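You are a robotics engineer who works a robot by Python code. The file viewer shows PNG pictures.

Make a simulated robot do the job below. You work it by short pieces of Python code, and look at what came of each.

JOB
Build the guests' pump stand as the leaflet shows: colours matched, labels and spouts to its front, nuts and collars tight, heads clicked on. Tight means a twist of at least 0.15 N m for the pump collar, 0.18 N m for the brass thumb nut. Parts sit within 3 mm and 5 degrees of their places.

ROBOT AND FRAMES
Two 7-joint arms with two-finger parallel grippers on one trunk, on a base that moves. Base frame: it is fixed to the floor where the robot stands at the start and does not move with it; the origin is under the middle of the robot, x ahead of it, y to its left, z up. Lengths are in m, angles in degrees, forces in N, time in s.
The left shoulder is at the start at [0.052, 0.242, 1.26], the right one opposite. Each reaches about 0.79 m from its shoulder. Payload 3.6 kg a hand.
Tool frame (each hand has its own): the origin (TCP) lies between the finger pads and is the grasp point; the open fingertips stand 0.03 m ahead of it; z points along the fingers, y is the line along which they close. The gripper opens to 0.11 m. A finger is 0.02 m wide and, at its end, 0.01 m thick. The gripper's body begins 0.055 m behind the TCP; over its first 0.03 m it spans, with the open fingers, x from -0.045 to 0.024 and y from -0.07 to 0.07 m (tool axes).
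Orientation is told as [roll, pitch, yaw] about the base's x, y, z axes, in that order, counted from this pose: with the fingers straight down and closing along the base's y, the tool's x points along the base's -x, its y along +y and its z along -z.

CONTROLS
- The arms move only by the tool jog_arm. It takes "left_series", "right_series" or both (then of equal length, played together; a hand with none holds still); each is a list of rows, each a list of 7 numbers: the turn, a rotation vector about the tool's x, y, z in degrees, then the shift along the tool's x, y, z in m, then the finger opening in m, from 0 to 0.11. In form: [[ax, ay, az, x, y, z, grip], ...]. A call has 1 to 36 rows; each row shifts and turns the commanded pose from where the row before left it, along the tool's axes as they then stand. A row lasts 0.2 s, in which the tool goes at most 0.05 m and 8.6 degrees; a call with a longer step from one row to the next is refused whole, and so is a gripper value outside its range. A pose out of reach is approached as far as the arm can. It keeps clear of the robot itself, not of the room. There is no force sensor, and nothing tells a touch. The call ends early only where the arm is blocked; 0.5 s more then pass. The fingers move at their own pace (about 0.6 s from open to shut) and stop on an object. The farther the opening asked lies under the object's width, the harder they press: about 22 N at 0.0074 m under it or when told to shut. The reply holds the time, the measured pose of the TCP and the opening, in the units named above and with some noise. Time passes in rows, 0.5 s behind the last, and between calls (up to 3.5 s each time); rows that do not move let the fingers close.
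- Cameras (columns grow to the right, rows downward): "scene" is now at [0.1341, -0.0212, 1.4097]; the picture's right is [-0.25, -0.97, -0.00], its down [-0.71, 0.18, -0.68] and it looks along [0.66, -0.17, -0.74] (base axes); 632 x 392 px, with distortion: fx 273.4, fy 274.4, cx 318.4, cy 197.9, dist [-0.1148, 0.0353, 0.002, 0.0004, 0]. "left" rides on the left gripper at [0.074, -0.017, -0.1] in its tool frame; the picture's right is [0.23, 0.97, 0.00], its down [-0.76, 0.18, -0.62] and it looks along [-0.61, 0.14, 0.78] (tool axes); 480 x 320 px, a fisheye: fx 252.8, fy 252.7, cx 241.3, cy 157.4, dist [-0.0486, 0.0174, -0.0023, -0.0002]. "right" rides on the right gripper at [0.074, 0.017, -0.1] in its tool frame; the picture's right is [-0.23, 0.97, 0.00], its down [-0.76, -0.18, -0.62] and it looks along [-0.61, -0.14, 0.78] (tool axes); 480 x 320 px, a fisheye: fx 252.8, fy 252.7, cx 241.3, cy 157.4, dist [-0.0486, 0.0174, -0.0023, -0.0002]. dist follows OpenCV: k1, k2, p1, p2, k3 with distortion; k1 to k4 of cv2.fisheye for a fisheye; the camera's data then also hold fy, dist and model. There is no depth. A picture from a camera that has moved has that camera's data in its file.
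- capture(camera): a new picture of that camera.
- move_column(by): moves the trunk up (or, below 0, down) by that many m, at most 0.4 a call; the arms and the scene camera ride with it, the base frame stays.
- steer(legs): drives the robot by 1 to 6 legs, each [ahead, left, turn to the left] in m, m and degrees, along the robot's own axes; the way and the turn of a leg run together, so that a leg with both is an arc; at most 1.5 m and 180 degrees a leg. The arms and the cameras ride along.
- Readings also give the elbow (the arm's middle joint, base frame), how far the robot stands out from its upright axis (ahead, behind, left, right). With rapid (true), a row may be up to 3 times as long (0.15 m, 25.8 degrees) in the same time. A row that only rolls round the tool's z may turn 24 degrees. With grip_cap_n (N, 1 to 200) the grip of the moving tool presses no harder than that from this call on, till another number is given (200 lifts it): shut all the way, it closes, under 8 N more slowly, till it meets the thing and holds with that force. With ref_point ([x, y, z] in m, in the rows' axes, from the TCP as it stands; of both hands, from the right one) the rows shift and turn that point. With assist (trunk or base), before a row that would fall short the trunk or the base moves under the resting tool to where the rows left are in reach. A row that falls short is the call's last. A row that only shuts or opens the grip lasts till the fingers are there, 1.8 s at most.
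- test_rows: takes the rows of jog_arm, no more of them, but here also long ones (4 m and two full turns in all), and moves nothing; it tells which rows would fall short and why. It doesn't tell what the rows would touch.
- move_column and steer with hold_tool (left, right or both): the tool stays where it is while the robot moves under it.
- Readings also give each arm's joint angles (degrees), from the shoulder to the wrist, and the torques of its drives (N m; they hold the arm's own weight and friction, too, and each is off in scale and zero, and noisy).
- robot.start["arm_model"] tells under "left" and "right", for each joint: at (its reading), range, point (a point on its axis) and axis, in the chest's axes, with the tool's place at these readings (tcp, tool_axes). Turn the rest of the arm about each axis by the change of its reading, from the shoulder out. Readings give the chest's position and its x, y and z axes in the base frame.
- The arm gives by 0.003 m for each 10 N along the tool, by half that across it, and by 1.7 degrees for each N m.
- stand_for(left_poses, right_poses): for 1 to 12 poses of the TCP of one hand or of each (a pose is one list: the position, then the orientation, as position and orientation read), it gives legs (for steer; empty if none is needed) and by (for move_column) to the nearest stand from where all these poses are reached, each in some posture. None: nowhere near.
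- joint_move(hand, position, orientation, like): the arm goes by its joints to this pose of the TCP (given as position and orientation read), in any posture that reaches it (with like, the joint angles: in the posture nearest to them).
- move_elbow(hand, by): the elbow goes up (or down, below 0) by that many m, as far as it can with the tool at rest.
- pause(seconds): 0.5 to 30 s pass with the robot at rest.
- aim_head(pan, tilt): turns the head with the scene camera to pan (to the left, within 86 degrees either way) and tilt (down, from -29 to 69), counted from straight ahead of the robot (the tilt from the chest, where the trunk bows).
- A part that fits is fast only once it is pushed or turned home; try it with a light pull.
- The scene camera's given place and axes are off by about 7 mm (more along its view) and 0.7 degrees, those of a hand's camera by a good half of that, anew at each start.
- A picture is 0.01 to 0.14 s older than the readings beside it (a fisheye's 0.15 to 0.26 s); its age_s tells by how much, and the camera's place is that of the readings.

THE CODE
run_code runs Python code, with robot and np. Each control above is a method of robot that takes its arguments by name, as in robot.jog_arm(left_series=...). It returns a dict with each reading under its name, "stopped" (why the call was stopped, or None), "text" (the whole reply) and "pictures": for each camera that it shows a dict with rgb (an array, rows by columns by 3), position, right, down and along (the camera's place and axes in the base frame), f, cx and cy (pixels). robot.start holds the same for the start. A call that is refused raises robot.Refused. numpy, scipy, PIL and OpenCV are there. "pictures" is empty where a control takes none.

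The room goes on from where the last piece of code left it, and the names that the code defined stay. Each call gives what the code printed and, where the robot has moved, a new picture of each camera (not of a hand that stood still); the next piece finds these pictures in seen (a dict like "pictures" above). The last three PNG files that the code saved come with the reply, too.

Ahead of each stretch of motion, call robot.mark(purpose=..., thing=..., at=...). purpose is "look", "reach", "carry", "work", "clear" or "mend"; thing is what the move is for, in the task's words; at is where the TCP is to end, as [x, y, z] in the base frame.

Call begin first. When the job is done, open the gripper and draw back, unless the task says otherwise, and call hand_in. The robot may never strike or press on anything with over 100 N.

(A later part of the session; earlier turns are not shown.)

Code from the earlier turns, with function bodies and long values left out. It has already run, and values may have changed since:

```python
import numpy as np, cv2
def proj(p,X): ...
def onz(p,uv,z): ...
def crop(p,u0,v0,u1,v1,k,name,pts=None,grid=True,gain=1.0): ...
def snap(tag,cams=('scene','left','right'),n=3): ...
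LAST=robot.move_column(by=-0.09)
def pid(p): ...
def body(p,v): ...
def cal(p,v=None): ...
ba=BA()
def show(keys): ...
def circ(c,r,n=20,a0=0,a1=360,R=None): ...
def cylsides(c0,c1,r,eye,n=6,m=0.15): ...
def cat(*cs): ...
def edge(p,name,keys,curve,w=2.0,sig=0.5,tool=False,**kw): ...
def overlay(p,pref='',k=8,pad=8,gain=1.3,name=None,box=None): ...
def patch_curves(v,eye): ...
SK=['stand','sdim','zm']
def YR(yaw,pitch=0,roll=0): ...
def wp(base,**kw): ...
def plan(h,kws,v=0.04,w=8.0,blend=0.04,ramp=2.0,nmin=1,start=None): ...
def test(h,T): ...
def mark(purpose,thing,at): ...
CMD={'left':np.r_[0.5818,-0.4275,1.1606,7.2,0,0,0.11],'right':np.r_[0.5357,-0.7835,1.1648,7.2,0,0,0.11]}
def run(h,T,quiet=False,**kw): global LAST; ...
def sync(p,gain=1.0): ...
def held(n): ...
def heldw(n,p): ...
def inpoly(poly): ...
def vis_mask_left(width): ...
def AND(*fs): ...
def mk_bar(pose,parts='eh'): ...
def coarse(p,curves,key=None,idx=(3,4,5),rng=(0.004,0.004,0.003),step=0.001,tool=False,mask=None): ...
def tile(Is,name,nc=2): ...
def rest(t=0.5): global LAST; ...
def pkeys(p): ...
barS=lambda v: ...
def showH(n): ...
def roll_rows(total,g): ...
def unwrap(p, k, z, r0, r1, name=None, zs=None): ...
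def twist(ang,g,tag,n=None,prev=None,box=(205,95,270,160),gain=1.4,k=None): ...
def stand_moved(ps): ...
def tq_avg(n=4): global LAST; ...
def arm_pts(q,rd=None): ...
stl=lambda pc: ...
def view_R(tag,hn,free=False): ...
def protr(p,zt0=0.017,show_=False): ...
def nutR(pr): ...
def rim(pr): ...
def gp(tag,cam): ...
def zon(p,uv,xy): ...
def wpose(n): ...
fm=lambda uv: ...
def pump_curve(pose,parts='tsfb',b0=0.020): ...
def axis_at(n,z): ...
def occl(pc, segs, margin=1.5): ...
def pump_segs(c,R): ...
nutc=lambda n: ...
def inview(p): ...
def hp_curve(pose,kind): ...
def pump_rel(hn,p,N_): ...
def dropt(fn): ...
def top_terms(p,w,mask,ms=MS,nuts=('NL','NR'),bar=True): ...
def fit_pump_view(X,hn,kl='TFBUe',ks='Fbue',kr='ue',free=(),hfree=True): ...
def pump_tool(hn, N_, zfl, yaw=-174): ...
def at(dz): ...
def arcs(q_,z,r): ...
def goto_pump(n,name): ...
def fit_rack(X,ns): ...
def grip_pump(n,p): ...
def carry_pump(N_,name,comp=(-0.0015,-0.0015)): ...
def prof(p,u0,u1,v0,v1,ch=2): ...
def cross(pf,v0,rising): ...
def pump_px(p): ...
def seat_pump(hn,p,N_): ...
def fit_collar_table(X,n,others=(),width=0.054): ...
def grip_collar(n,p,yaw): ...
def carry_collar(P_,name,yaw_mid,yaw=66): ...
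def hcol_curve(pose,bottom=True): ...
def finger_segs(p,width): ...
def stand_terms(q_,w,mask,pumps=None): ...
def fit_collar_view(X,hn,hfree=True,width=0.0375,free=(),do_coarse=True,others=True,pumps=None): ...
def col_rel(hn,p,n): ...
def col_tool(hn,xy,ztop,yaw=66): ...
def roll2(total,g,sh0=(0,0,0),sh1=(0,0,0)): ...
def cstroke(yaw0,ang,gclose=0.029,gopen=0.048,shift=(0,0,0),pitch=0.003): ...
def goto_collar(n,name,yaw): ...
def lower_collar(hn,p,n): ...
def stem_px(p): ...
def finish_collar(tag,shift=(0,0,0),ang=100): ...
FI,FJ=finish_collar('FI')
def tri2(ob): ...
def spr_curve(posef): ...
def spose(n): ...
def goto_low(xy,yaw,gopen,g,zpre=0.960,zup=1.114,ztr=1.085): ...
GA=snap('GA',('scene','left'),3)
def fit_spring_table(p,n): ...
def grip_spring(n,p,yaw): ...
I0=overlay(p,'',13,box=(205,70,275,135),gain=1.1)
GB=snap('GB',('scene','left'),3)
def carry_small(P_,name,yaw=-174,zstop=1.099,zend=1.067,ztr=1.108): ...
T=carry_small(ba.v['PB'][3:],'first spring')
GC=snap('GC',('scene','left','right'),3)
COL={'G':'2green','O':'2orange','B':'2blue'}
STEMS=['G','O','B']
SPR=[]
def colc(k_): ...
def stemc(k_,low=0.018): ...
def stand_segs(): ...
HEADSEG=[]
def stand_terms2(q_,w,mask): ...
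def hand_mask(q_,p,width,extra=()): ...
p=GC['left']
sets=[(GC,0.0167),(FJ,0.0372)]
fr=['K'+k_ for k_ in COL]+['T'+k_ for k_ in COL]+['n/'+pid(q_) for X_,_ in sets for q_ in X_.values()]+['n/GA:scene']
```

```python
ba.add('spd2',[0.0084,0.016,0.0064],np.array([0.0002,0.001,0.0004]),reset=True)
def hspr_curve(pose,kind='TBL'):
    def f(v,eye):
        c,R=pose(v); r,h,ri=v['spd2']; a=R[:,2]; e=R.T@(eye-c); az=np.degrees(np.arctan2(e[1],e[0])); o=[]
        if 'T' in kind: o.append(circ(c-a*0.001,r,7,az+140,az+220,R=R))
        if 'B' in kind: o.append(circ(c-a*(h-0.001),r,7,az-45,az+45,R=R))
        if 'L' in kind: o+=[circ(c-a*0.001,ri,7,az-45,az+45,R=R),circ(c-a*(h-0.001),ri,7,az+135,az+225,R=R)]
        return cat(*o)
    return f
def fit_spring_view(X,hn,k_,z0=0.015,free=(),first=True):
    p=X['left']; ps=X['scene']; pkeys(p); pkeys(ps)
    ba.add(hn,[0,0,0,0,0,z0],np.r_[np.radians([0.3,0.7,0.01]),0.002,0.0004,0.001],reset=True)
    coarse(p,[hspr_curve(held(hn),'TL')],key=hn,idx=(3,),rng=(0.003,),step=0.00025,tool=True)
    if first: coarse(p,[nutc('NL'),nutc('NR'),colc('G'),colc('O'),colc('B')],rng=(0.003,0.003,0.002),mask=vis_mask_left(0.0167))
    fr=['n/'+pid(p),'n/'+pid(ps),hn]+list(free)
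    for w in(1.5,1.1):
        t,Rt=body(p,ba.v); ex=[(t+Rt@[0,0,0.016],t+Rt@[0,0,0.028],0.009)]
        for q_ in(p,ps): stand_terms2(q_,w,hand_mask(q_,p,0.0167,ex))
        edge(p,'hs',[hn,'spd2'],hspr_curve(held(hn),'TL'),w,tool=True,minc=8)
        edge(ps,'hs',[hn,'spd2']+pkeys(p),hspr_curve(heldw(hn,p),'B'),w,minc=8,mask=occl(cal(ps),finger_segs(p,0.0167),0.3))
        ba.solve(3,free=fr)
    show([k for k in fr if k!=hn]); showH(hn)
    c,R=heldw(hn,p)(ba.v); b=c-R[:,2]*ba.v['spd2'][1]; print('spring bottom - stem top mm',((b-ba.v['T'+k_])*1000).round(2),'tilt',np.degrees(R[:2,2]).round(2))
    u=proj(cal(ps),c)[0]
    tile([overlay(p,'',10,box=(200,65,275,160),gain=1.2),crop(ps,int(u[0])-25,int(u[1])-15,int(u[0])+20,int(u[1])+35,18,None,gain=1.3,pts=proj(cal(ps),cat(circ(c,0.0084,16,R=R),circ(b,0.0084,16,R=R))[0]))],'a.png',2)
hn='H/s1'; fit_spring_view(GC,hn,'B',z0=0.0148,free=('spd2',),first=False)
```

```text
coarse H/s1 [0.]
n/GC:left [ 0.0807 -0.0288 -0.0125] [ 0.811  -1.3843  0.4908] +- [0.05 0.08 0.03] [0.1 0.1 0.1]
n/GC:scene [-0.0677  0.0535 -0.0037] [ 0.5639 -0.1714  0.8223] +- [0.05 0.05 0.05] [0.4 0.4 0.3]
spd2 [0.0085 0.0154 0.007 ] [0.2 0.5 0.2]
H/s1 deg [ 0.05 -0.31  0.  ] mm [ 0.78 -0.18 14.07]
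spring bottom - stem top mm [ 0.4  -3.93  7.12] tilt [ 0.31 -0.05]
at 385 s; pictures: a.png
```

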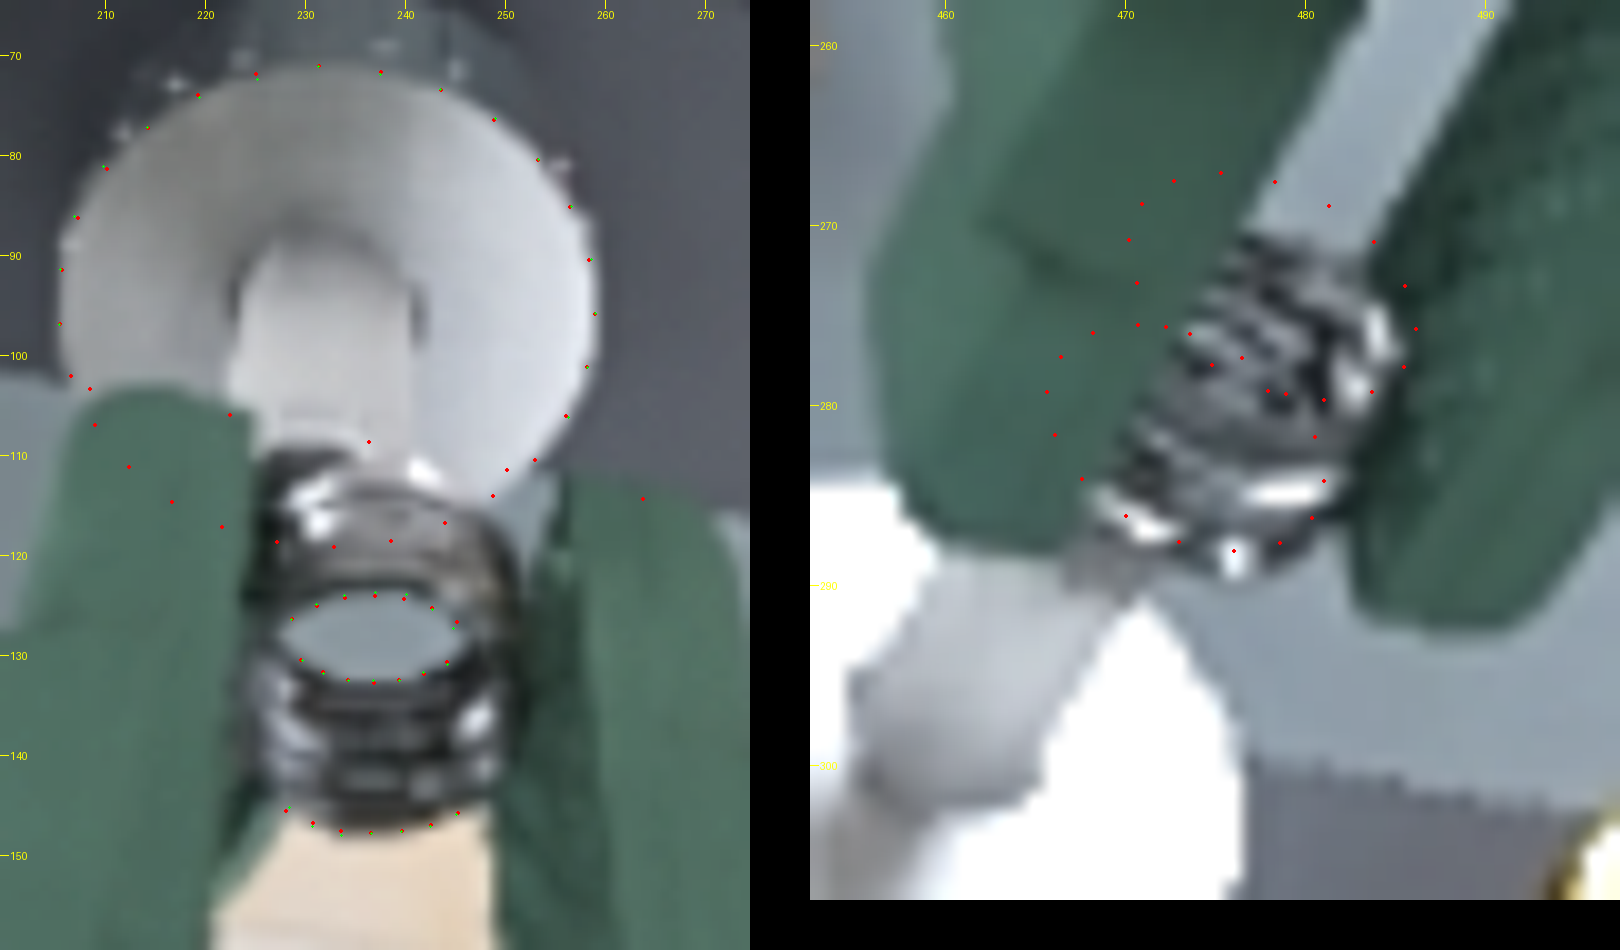

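```python
ba.v[hn][:]=[0,0,0,0.0,-0.0001,0.0155]
def lower_spring(hn,p,k_,yaw=-174):
    sync(p); ch=ba.v[hn][3:]; xy=ba.v['T'+k_][:2]; c=CMD['left'].copy()
    at=lambda zb:np.r_[np.r_[xy,zb+0.0158]-YR(yaw,0,0)@ch,yaw,0,0,c[6]]
    run('left',np.array([at(z) for z in(1.0668,1.0645,1.061,1.056)]))
    X=snap('chk'+k_,('left',),1); e=LAST['left_position'][2]-CMD['left'][2]
    tile([crop(X['left'],200,65,275,160,8,None,gain=1.2)],'b.png',1)
    if e<0.0025: run('left',np.array([at(z) for z in(1.050,1.043,1.038,1.0362)]))
    rest()
lower_spring(hn,p,'B')
GD=snap('GD',('scene','left'),2)
tile([crop(GD['left'],190,70,290,180,9,None,gain=1.2),crop(GD['scene'],430,250,510,335,11,None,gain=1.2)],'a.png',2)
```

```text
sync mm [-0.2 -3.2  0.2] deg(y,p,r) [-0.25 -0.   -0.13]
t386.3 left cmd [ 0.563  -0.5328  1.0873] [-174.    0.    0.] err mm [ 0.2  1.7 -1. ] deg [-0.   0.1  0.1] w 0.0167 stop None
    q [117.3, -4.5, -88.8, 88.9, 143.5, -109.7, -51.9] tq [12.56, -0.21, 5.12, -2.36, -0.01, 0.03, 0.26] chest z 1.1738 elb [0.5208, -0.2443, 1.2655]
t387.4 left cmd [ 0.563  -0.5328  1.0675] [-174.    0.    0.] err mm [-1.3  1.4 -2.5] deg [-0.1 -0.   0.1] w 0.0167 stop None
    q [115.0, -4.4, -89.7, 90.4, 140.2, -108.0, -51.7] tq [12.74, -1.03, 5.06, -2.07, 0.19, -0.14, 0.21] chest z 1.1738 elb [0.5229, -0.2447, 1.2523]
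t387.9 left cmd [ 0.563  -0.5328  1.0675] [-174.    0.    0.] err mm [-1.3  1.4 -2.5] deg [-0.   0.1  0.1] w 0.0167 stop None
    q [115.0, -4.4, -89.7, 90.4, 140.3, -108.0, -51.7] tq [13.51, -1.04, 4.96, -1.91, 0.11, -0.06, 0.27] chest z 1.1738 elb [0.5229, -0.2447, 1.2523]
at 388 s; pictures: scene, left, b.png, a.png
```

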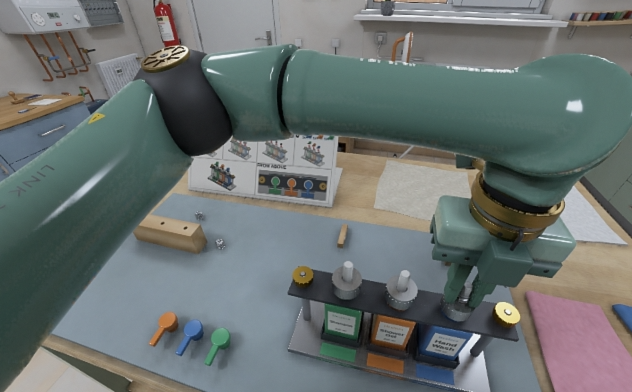

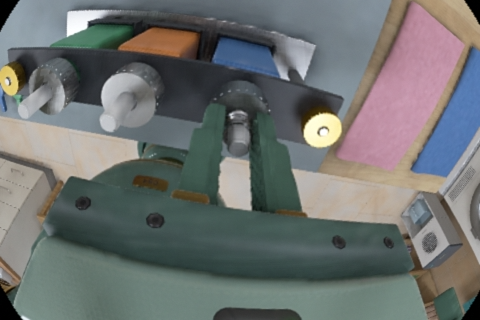

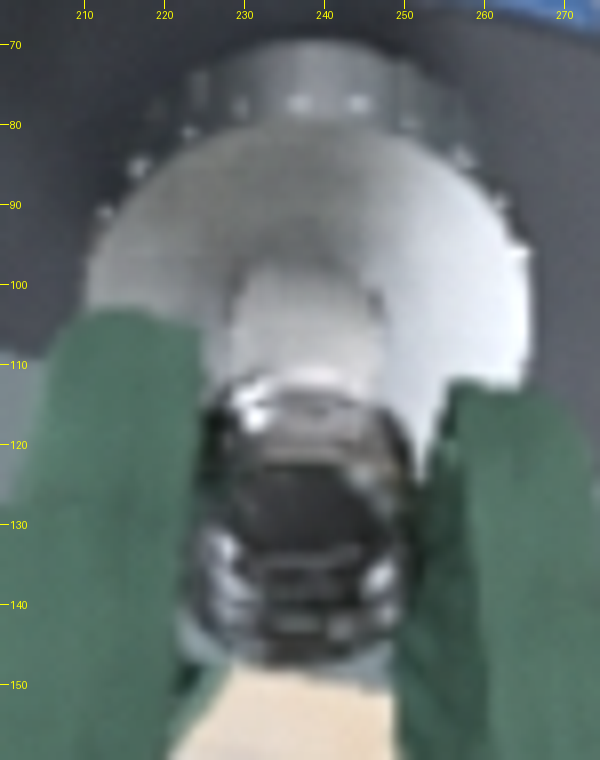

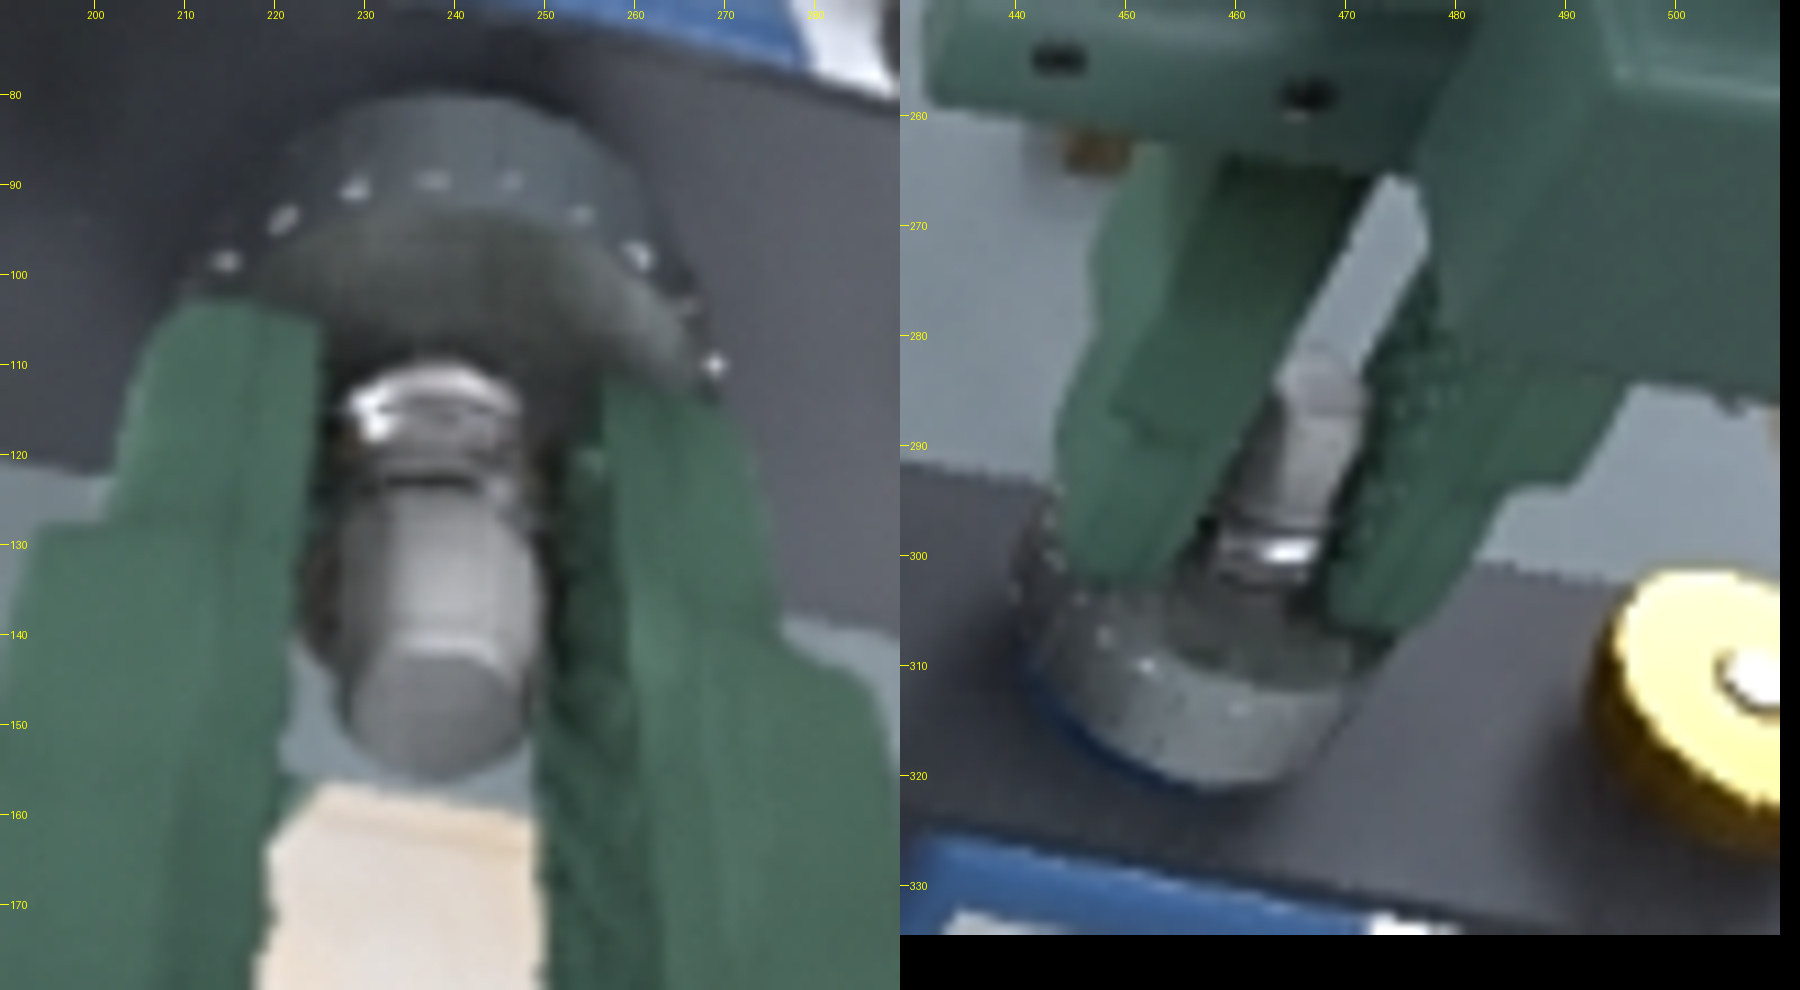

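```python
SPR=['B']
T=goto_low(ba.v['s2'],-84,0.030,0.030)
mark('reach','second spring',[*ba.v['s2'],0.9268])
run('left',T); rest()
HA=snap('HA',('scene','left'),3); p=HA['left']; pkeys(p)
tile([crop(p,190,50,290,150,9,None,gain=1.1,pts=proj(cal(p),spr_curve(spose('s2'))(ba.v,cal(p)['position'])[0])),crop(HA['scene'],420,265,520,345,9,None,gain=1.2)],'a.png',2)
```

```text
17 every row is in reach [ 106.   56. -110.   98.  119.  -90.  -23.] [[0.385, 0.038, 1.186], [0.476, 0.011, 1.164], [0.633, -0.096, 1.116]]
[[   0.563   -0.533    1.068 -174.       0.03 ]
 [   0.563   -0.533    1.078 -174.       0.03 ]
 [   0.564   -0.526    1.108 -172.887    0.03 ]
 [   0.571   -0.485    1.111 -166.086    0.03 ]
 [   0.577   -0.443    1.108 -159.149    0.03 ]
 [   0.584   -0.401    1.105 -152.213    0.03 ]
 [   0.591   -0.358    1.102 -145.276    0.03 ]
 [   0.598   -0.316    1.1   -138.34     0.03 ]
 [   0.604   -0.274    1.097 -131.404    0.03 ]
 [   0.611   -0.232    1.094 -124.467    0.03 ]
 [   0.618   -0.19     1.091 -117.531    0.03 ]
 [   0.625   -0.148    1.088 -110.594    0.03 ]
 [   0.631   -0.107    1.083 -103.401    0.03 ]
 [   0.633   -0.096    1.045  -96.309    0.03 ]
 [   0.633   -0.096    1.003  -90.155    0.03 ]
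 [   0.633   -0.096    0.971  -85.539    0.03 ]
 [   0.633   -0.096    0.96   -84.       0.03 ]]
t392.0 left cmd [ 0.6329 -0.0957  0.96  ] [-84.   0.   0.] err mm [ 0.1  0.4 -2.7] deg [-0.1  0.5  0.1] w 0.0297 stop None
    q [111.2, 56.5, -110.4, 99.1, 123.8, -94.7, -21.6] tq [12.54, -4.97, 5.44, -1.26, 0.09, 0.1, 0.2] chest z 1.1741 elb [0.382, 0.0408, 1.2014]
t392.5 left cmd [ 0.6329 -0.0957  0.96  ] [-84.   0.   0.] err mm [ 0.4  0.3 -2.3] deg [0.1 0.3 0.1] w 0.0297 stop None
    q [111.3, 56.5, -110.3, 99.1, 123.8, -94.7, -21.7] tq [13.39, -4.42, 5.22, -0.9, 0.05, -0.01, 0.26] chest z 1.1741 elb [0.382, 0.0408, 1.2014]
at 393 s; pictures: scene, left, a.png
```

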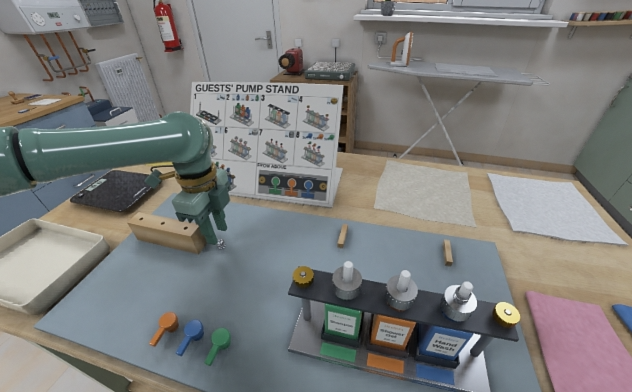

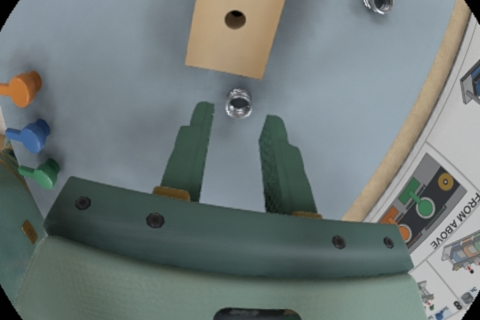

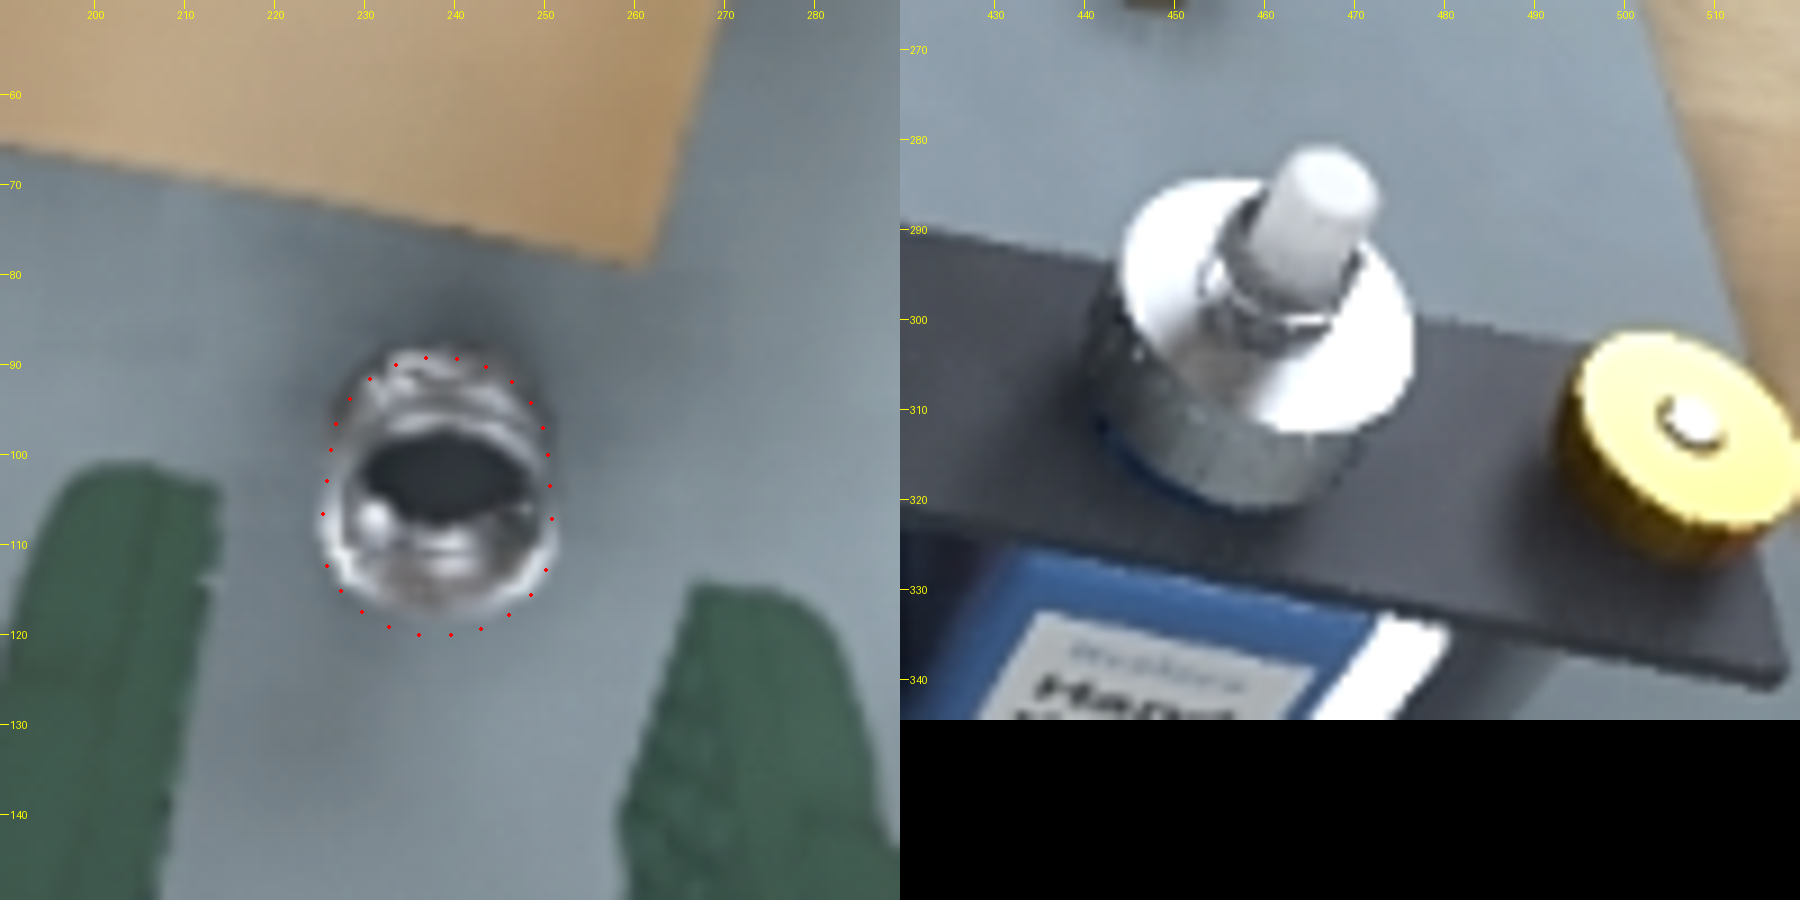

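```python
def lens_centre(p,uv0,rad=13,thr=None):
    g=p['rgb'].astype(float).mean(2); u0,v0=int(round(uv0[0])),int(round(uv0[1])); sub=g[v0-rad:v0+rad+1,u0-rad:u0+rad+1]
    from scipy import ndimage as ndi
    sm=ndi.gaussian_filter(sub,1.5); j,i=np.unravel_index(sm.argmin(),sm.shape); th=sm.min()+22
    lab,_=ndi.label(sub<th); m=lab==lab[j,i]; vv,uu=np.nonzero(m); return np.array([u0-rad+uu.mean(),v0-rad+vv.mean()]),m.sum()
def fit_spring_table(p,n):
    pkeys(p); key='n/'+pid(p); ba.v[key][:]=0; ba.v[key][5]=0.0005
    mid=np.r_[ba.v[n],0.9018]; uv,k=lens_centre(p,proj(cal(p),mid)[0]); P_=onz(cal(p),uv,0.9018); ba.v[key][3:5]=(mid-P_)[:2]
    t,R=body(p,ba.v); print('lens',uv.round(1),k,'corr',(ba.v[key][3:]*1000).round(1),'check',(proj(cal(p),mid)[0]-uv).round(2),'spring in tool',(R.T@(spose(n)(ba.v)[0]-t)*1000).round(1))
fit_spring_table(p,'s2')
def grip_spring(n,p,yaw):
    sync(p); c_=ba.v[n]
    T=plan('left',[dict(p=[c_[0],c_[1],0.943],yaw=yaw,pitch=0,roll=0),dict(z=0.9275,g=0.027)],v=0.015,blend=0.008)
    T=np.vstack([T,wp(T[-1],g=0.012)]); run('left',T)
grip_spring('s2',p,-84)
HB=snap('HB',('left',),2); zg=LAST['left_position'][2]
tile([crop(HB['left'],205,90,275,160,10,None,gain=1.3)],'b.png',1)
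assert 0.016<LAST['left_gripper_width']<0.0175
T=carry_small(ba.v['TO'],'second spring',zstop=1.101); run('left',T); rest()
HC=snap('HC',('scene','left'),3); p=HC['left']
hn='H/s2'; fit_spring_view(HC,hn,'O',z0=zg+0.001-0.9098)
```

```text
lens [239.  102.8] 140 corr [-0.2 -1.1  0.5] check [ 0. -0.] spring in tool [ 0.5  1.  48.4]
sync mm [-0.7 -0.6 -1.8] deg(y,p,r) [ 0.08  0.04 -0.36]
t394.9 left cmd [ 0.6329 -0.0957  0.9275] [-84.   0.   0.] err mm [ 0.3  0.9 -1.5] deg [-0.2 -0.  -0.1] w 0.0173 stop None
    q [106.7, 56.2, -110.1, 98.3, 119.0, -90.1, -23.5] tq [12.79, -3.35, 5.11, -0.85, 0.11, 0.03, 0.25] chest z 1.1741 elb [0.3841, 0.0379, 1.1861]
16 every row is in reach
t398.6 left cmd [ 0.5572 -0.4616  1.101 ] [-174.    0.    0.] err mm [-2.3  3.5 -1.4] deg [-0.2 -0.1 -0.3] w 0.0173 stop None
    q [120.1, 8.9, -88.8, 102.1, 145.9, -109.2, -52.8] tq [12.86, -0.9, 4.7, -2.32, -0.03, 0.08, 0.28] chest z 1.1714 elb [0.5091, -0.1735, 1.279]
t399.1 left cmd [ 0.5572 -0.4616  1.101 ] [-174.    0.    0.] err mm [-2.2  3.7 -1.3] deg [-0.1 -0.2 -0.3] w 0.0173 stop None
    q [120.1, 8.9, -88.8, 102.1, 145.9, -109.2, -52.8] tq [13.33, -0.73, 4.75, -2.38, 0.09, -0.01, 0.28] chest z 1.1714 elb [0.5091, -0.1735, 1.279]
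coarse H/s2 [-0.2]
coarse n/HC:left [ 1. -1.  0.]
n/HC:left [ 0.0976 -0.085   0.0707] [ 1.0453 -1.1096  0.5243] +- [0.05 0.08 0.04] [0.1 0.1 0.1]
n/HC:scene [-0.0866  0.0353 -0.0054] [ 0.4342 -0.0867  0.8169] +- [0.05 0.05 0.05] [0.4 0.4 0.3]
H/s2 deg [ 0.11  0.57 -0.  ] mm [-0.11 -0.27 16.95]
spring bottom - stem top mm [-0.98  2.42  5.81] tilt [-0.89  0.09]
at 399 s; pictures: scene, left, b.png, a.png
```

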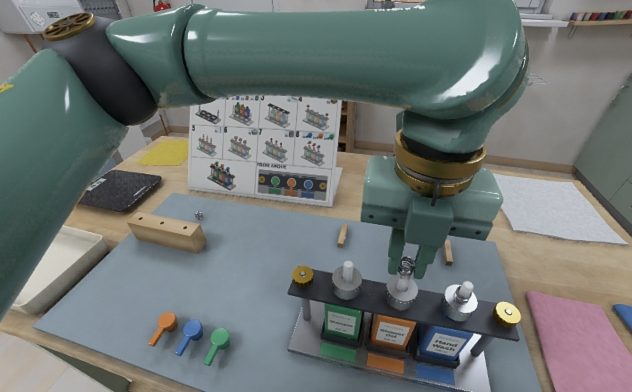

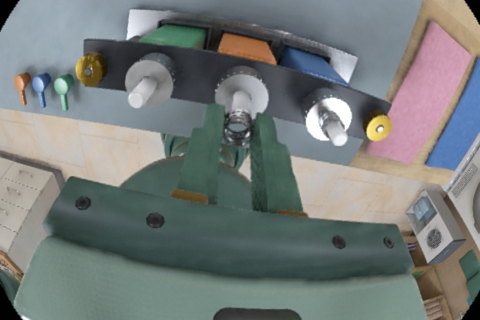

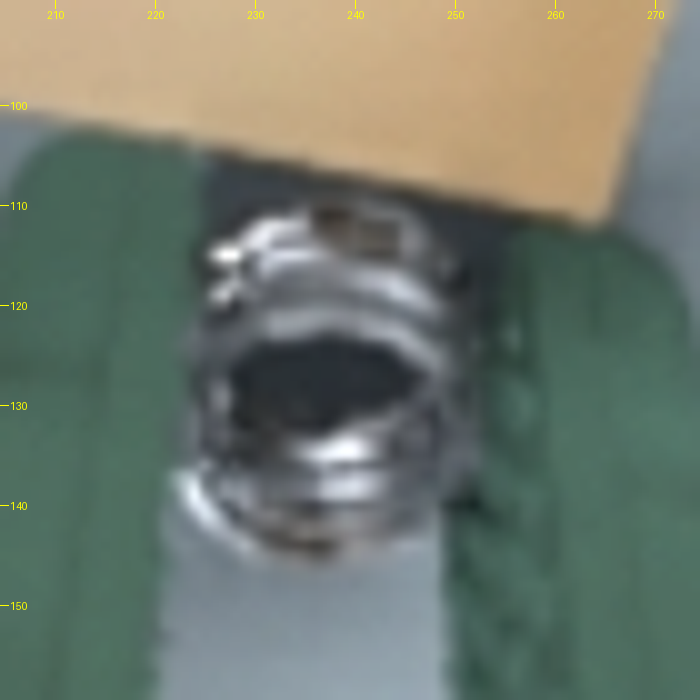

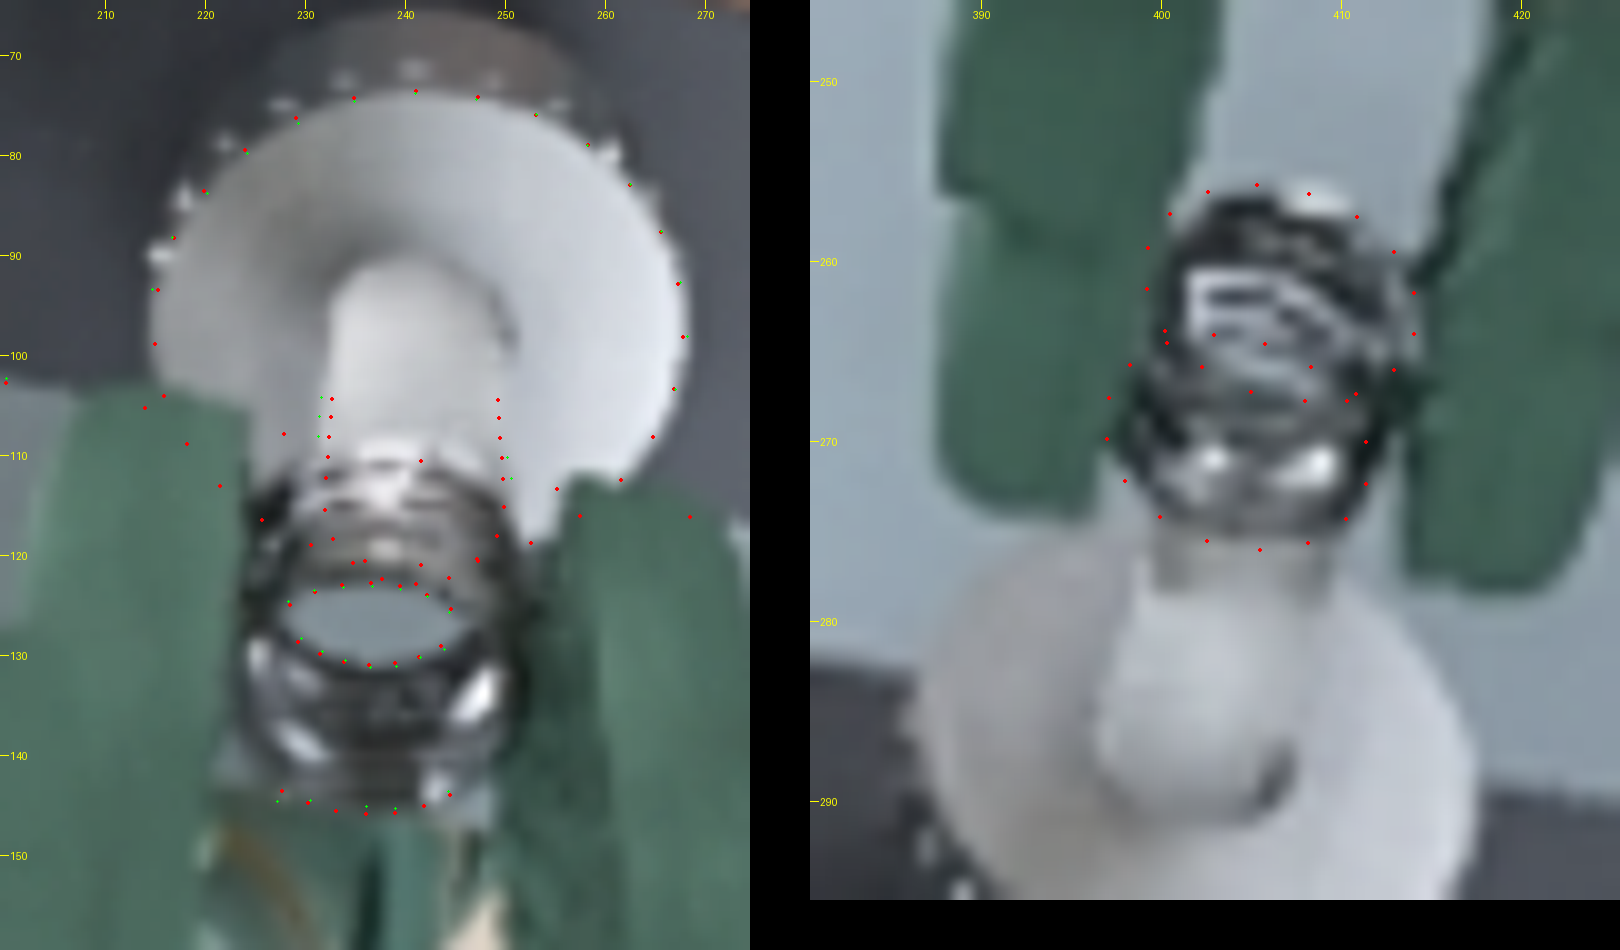

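```python
def lower_spring(hn,p,k_,yaw=-174,gain=0.75):
    sync(p,gain); ch=ba.v[hn][3:]; xy=ba.v['T'+k_][:2]; c=CMD['left'].copy()
    at=lambda zb:np.r_[np.r_[xy,zb+0.0158]-YR(yaw,0,0)@ch,yaw,0,0,c[6]]
    run('left',np.array([at(z) for z in(1.0665,1.0645,1.061,1.056)]))
    X=snap('chk'+k_,('left',),1); e=LAST['left_position'][2]-CMD['left'][2]
    tile([crop(X['left'],200,65,275,160,8,None,gain=1.2)],'b.png',1)
    if e<0.002: run('left',np.array([at(z) for z in(1.050,1.043,1.038,1.0362)]))
    rest()
lower_spring(hn,p,'O')
HD=snap('HD',('scene','left'),2)
tile([crop(HD['left'],190,70,290,180,9,None,gain=1.2),crop(HD['scene'],365,240,445,325,11,None,gain=1.2)],'a.png',2)
```

```text
sync mm [-1.2  2.2 -0.5] deg(y,p,r) [-0.16  0.3   0.07]
t400.1 left cmd [ 0.5573 -0.4619  1.0888] [-174.    0.    0.] err mm [-2.3  1.9 -0.9] deg [-0.1 -0.2 -0.3] w 0.0173 stop None
    q [118.5, 8.7, -89.4, 102.5, 143.9, -108.4, -52.8] tq [12.85, -0.42, 5.18, -2.47, -0.13, -0.12, 0.2] chest z 1.1714 elb [0.5088, -0.1727, 1.2723]
t401.2 left cmd [ 0.5573 -0.4619  1.069 ] [-174.    0.    0.] err mm [-0.   1.3 -1.2] deg [-0.1 -0.2 -0.2] w 0.0173 stop None
    q [116.2, 8.7, -90.2, 103.6, 140.7, -107.0, -52.6] tq [12.97, -1.58, 5.07, -2.64, -0.01, -0.15, 0.22] chest z 1.1714 elb [0.5169, -0.1724, 1.2634]
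t401.7 left cmd [ 0.5573 -0.4619  1.069 ] [-174.    0.    0.] err mm [-0.   1.3 -1.2] deg [-0.1 -0.2 -0.2] w 0.0173 stop None
    q [116.2, 8.6, -90.2, 103.6, 140.7, -107.0, -52.6] tq [13.37, -1.32, 4.98, -2.38, -0.05, -0.13, 0.28] chest z 1.1714 elb [0.5169, -0.1724, 1.2634]
at 402 s; pictures: scene, left, b.png, a.png
```

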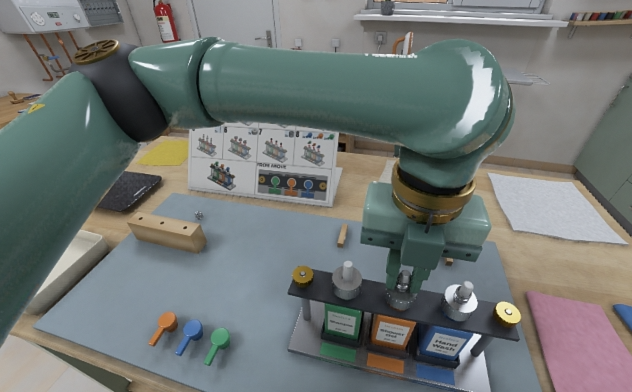

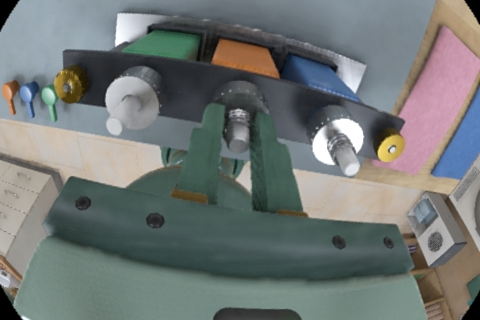

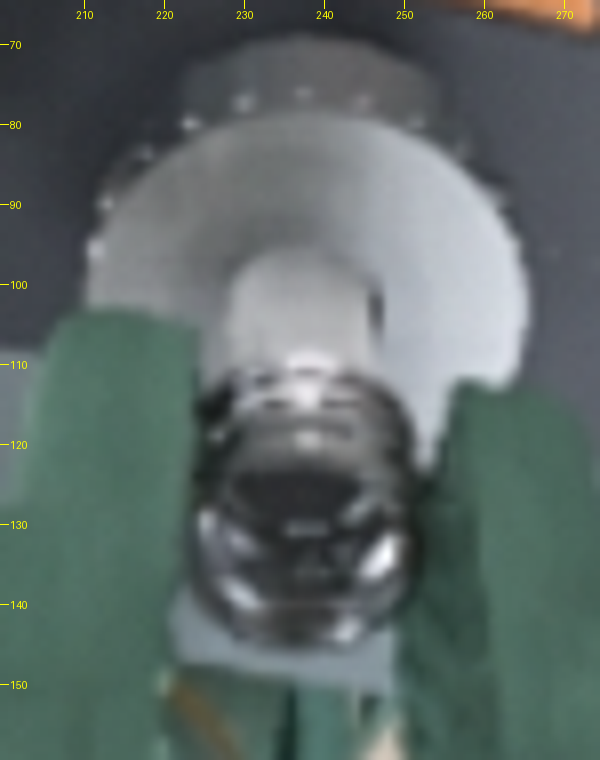

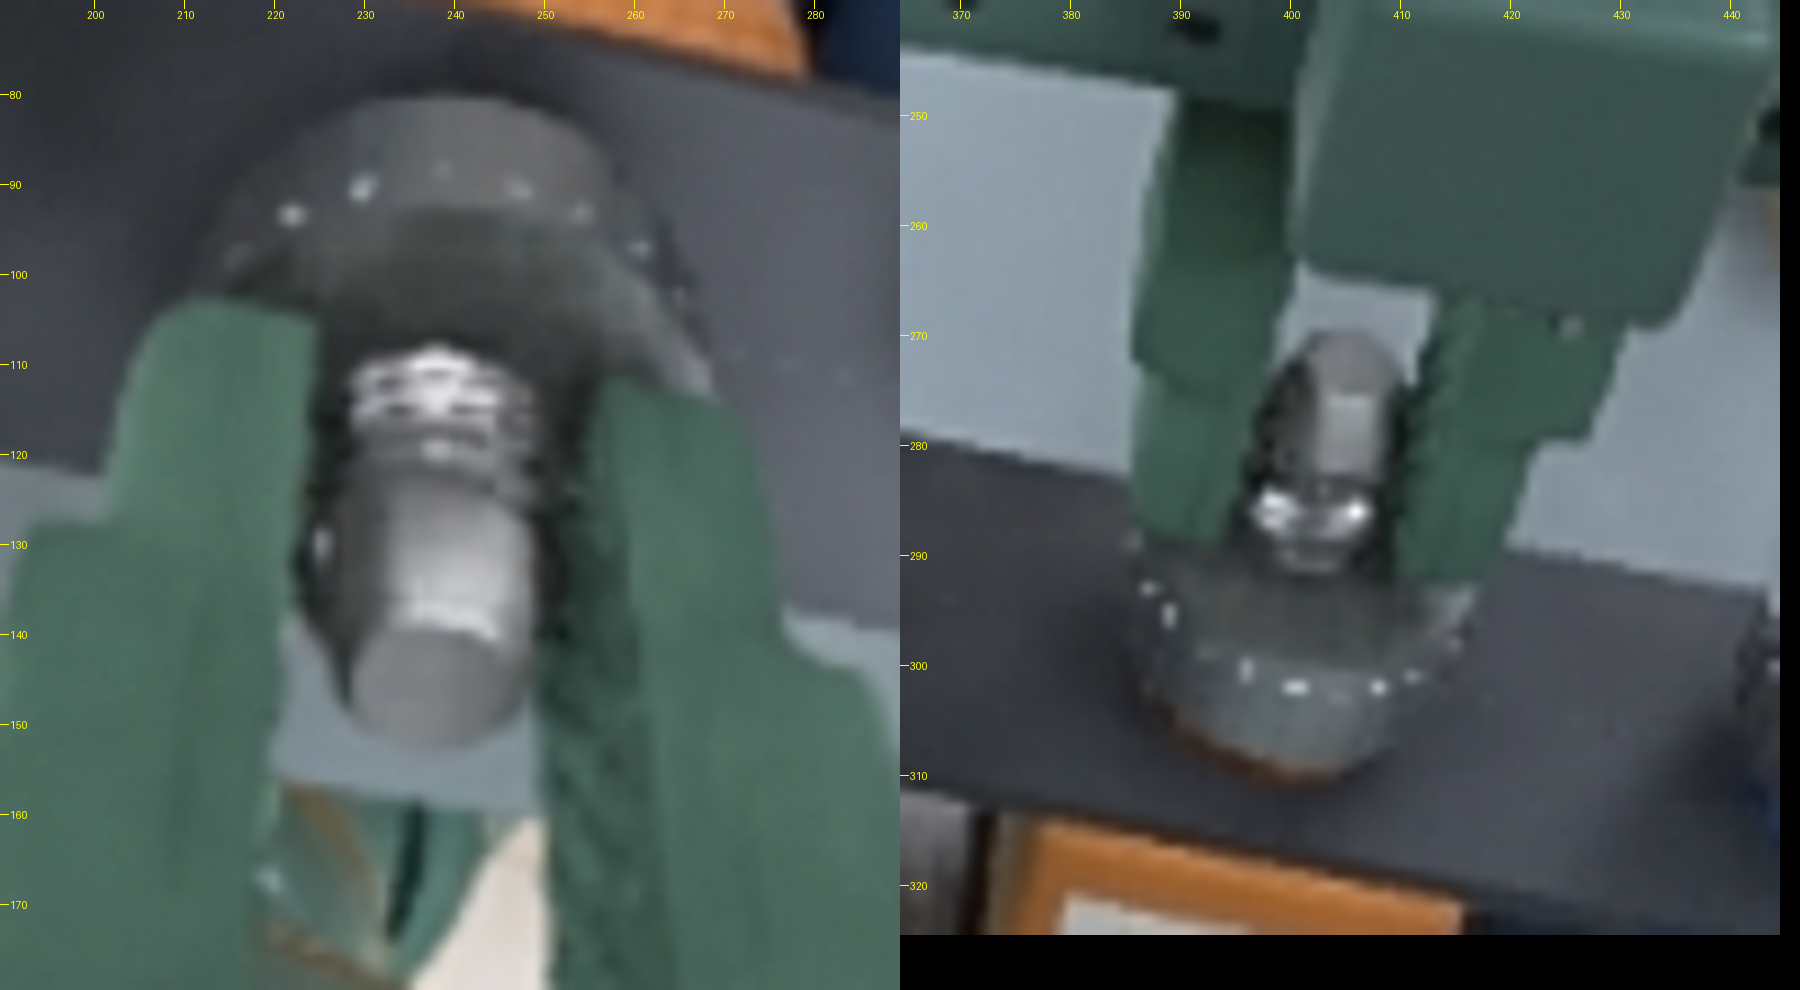

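```python
SPR=['B','O']
T=goto_low(ba.v['s3'],-174,0.030,0.030)
mark('reach','third spring',[*ba.v['s3'],0.9275])
run('left',T); rest()
IA=snap('IA',('scene','left'),3); p=IA['left']; fit_spring_table(p,'s3')
tile([crop(p,190,50,290,150,9,None,gain=1.1,pts=proj(cal(p),spr_curve(spose('s3'))(ba.v,cal(p)['position'])[0])),crop(IA['scene'],370,255,490,335,8,None,gain=1.2)],'a.png',2)
```

```text
18 every row is in reach [  84.   52.  -75.   68.  116. -110. -131.] [[0.401, 0.023, 1.121], [0.497, 0.039, 1.116], [0.691, 0.011, 1.116]]
[[   0.557   -0.462    1.069 -174.       0.03 ]
 [   0.557   -0.462    1.08  -174.       0.03 ]
 [   0.559   -0.454    1.109 -174.       0.03 ]
 [   0.571   -0.413    1.111 -174.       0.03 ]
 [   0.583   -0.372    1.109 -174.       0.03 ]
 [   0.594   -0.331    1.106 -174.       0.03 ]
 [   0.606   -0.29     1.103 -174.       0.03 ]
 [   0.617   -0.248    1.101 -174.       0.03 ]
 [   0.629   -0.207    1.098 -174.       0.03 ]
 [   0.641   -0.166    1.096 -174.       0.03 ]
 [   0.652   -0.125    1.093 -174.       0.03 ]
 [   0.664   -0.083    1.091 -174.       0.03 ]
 [   0.676   -0.042    1.088 -174.       0.03 ]
 [   0.687   -0.001    1.084 -174.       0.03 ]
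 [   0.691    0.011    1.046 -174.       0.03 ]
 [   0.691    0.011    1.003 -174.       0.03 ]
 [   0.691    0.011    0.971 -174.       0.03 ]
 [   0.691    0.011    0.96  -174.       0.03 ]]
t406.0 left cmd [0.6906 0.0113 0.96  ] [-174.    0.    0.] err mm [ 2.2  1.2 -0.2] deg [ 0.  -0.2 -0.3] w 0.0305 stop None
    q [88.9, 52.2, -75.5, 68.5, 119.6, -114.1, -128.4] tq [14.69, -0.96, 4.6, 0.85, 0.03, 0.11, 0.29] chest z 1.1715 elb [0.4023, 0.0248, 1.1391]
t406.5 left cmd [0.6906 0.0113 0.96  ] [-174.    0.    0.] err mm [ 2.1  1.2 -0.1] deg [-0.1 -0.2 -0.2] w 0.0305 stop None
    q [88.9, 52.2, -75.5, 68.6, 119.6, -114.1, -128.3] tq [15.22, -1.02, 4.57, 0.49, 0.09, 0.04, 0.3] chest z 1.1715 elb [0.4023, 0.0248, 1.1391]
lens [237.6 105. ] 150 corr [ 0.7 -0.4  0.5] check [-0. -0.] spring in tool [-2.4  0.7 50.6]
at 407 s; pictures: scene, left, a.png
```

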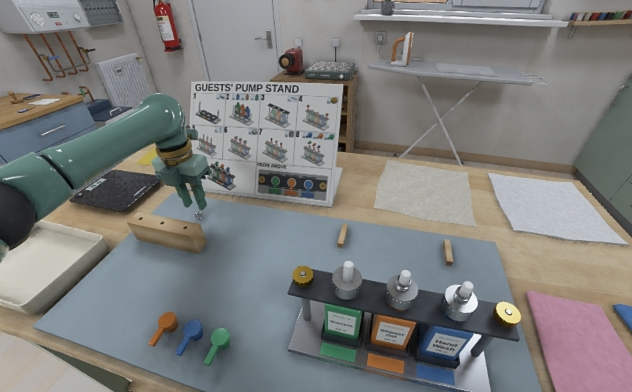

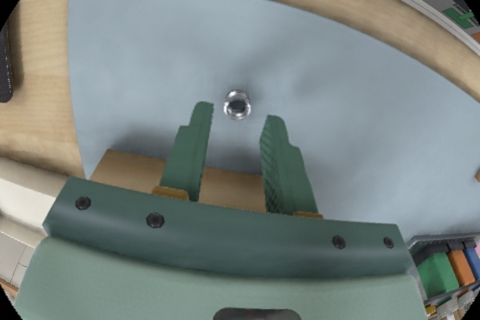

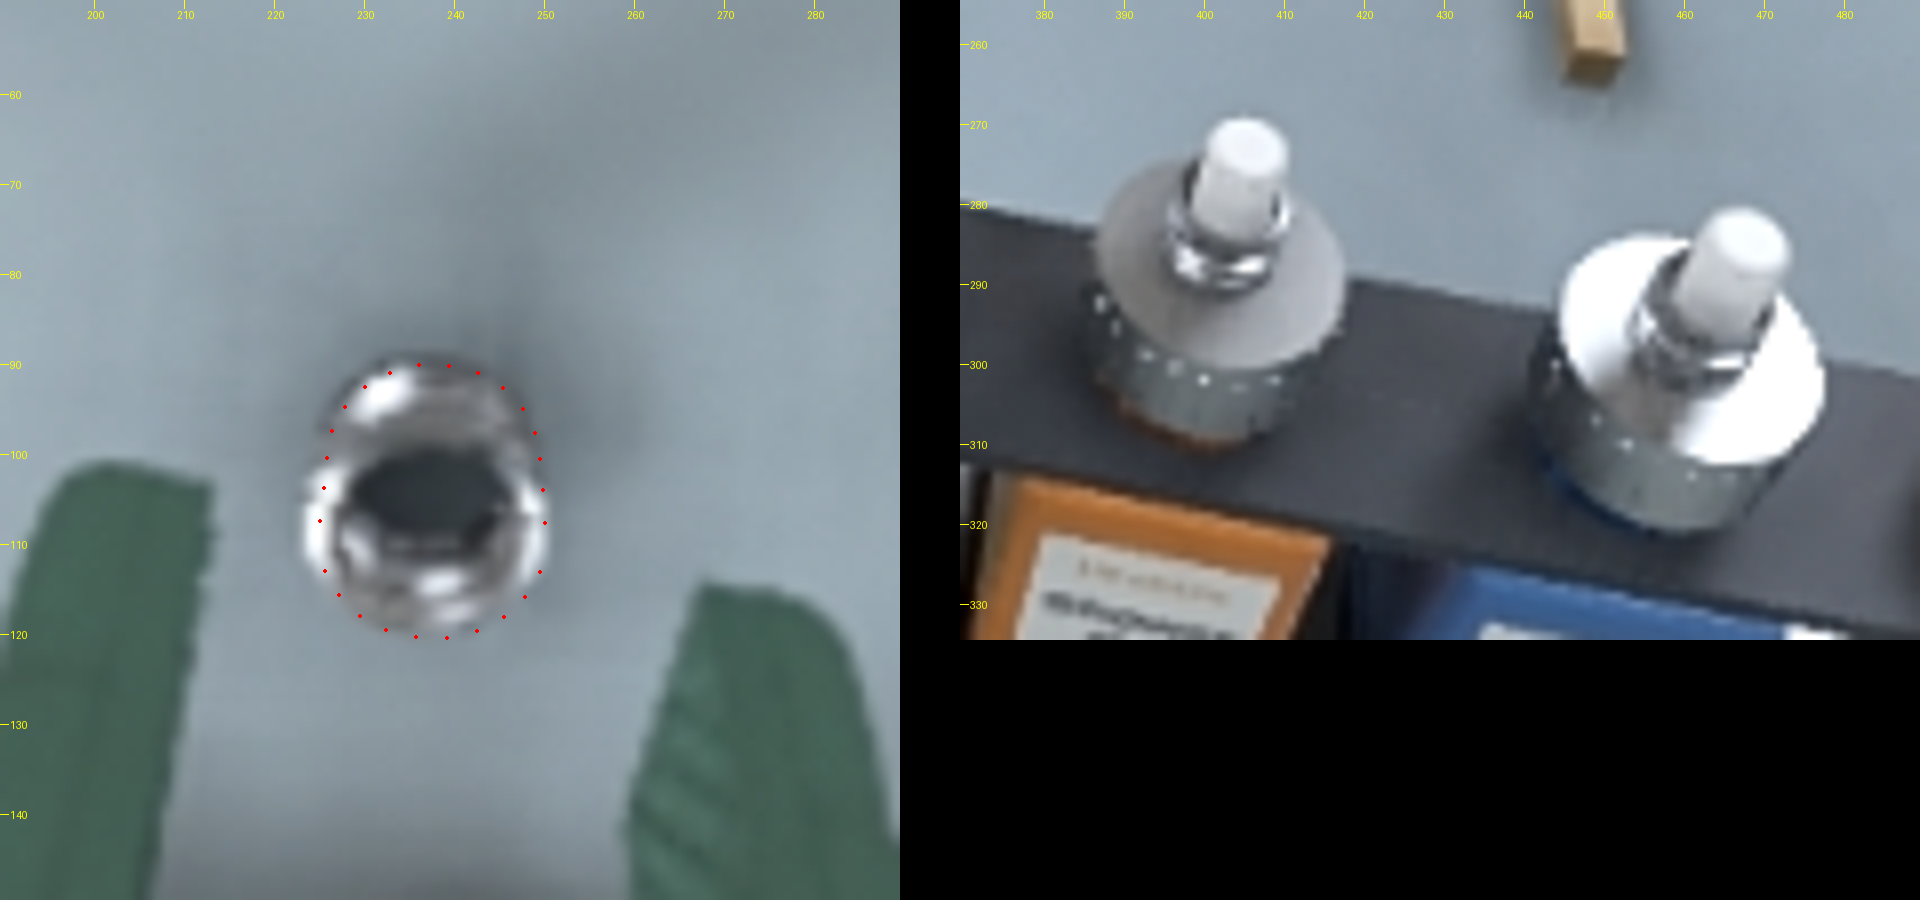

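```python
import inspect
p=IA['left']
grip_spring('s3',p,-174)
zg=LAST['left_position'][2]; print(LAST['left_position'], {k:v for k,v in LAST.items() if 'open' in k or 'grip' in k})
```

```text
sync mm [2.2 1.  0.4] deg(y,p,r) [-0.2   0.15  0.07]
t408.6 left cmd [0.6906 0.0113 0.9275] [-174.    0.    0.] err mm [-2.3 -0.9 -1.3] deg [-0.1  0.1  0.1] w 0.0169 stop None
    q [85.6, 52.4, -77.0, 68.9, 116.2, -108.0, -130.8] tq [15.38, -0.56, 4.4, 0.82, 0.18, -0.03, 0.27] chest z 1.1724 elb [0.3989, 0.0277, 1.1222]
[0.6883, 0.0104, 0.9262] {'left_gripper_width': 0.0169, 'right_gripper_width': 0.1099}
at 409 s; pictures: scene, left
```

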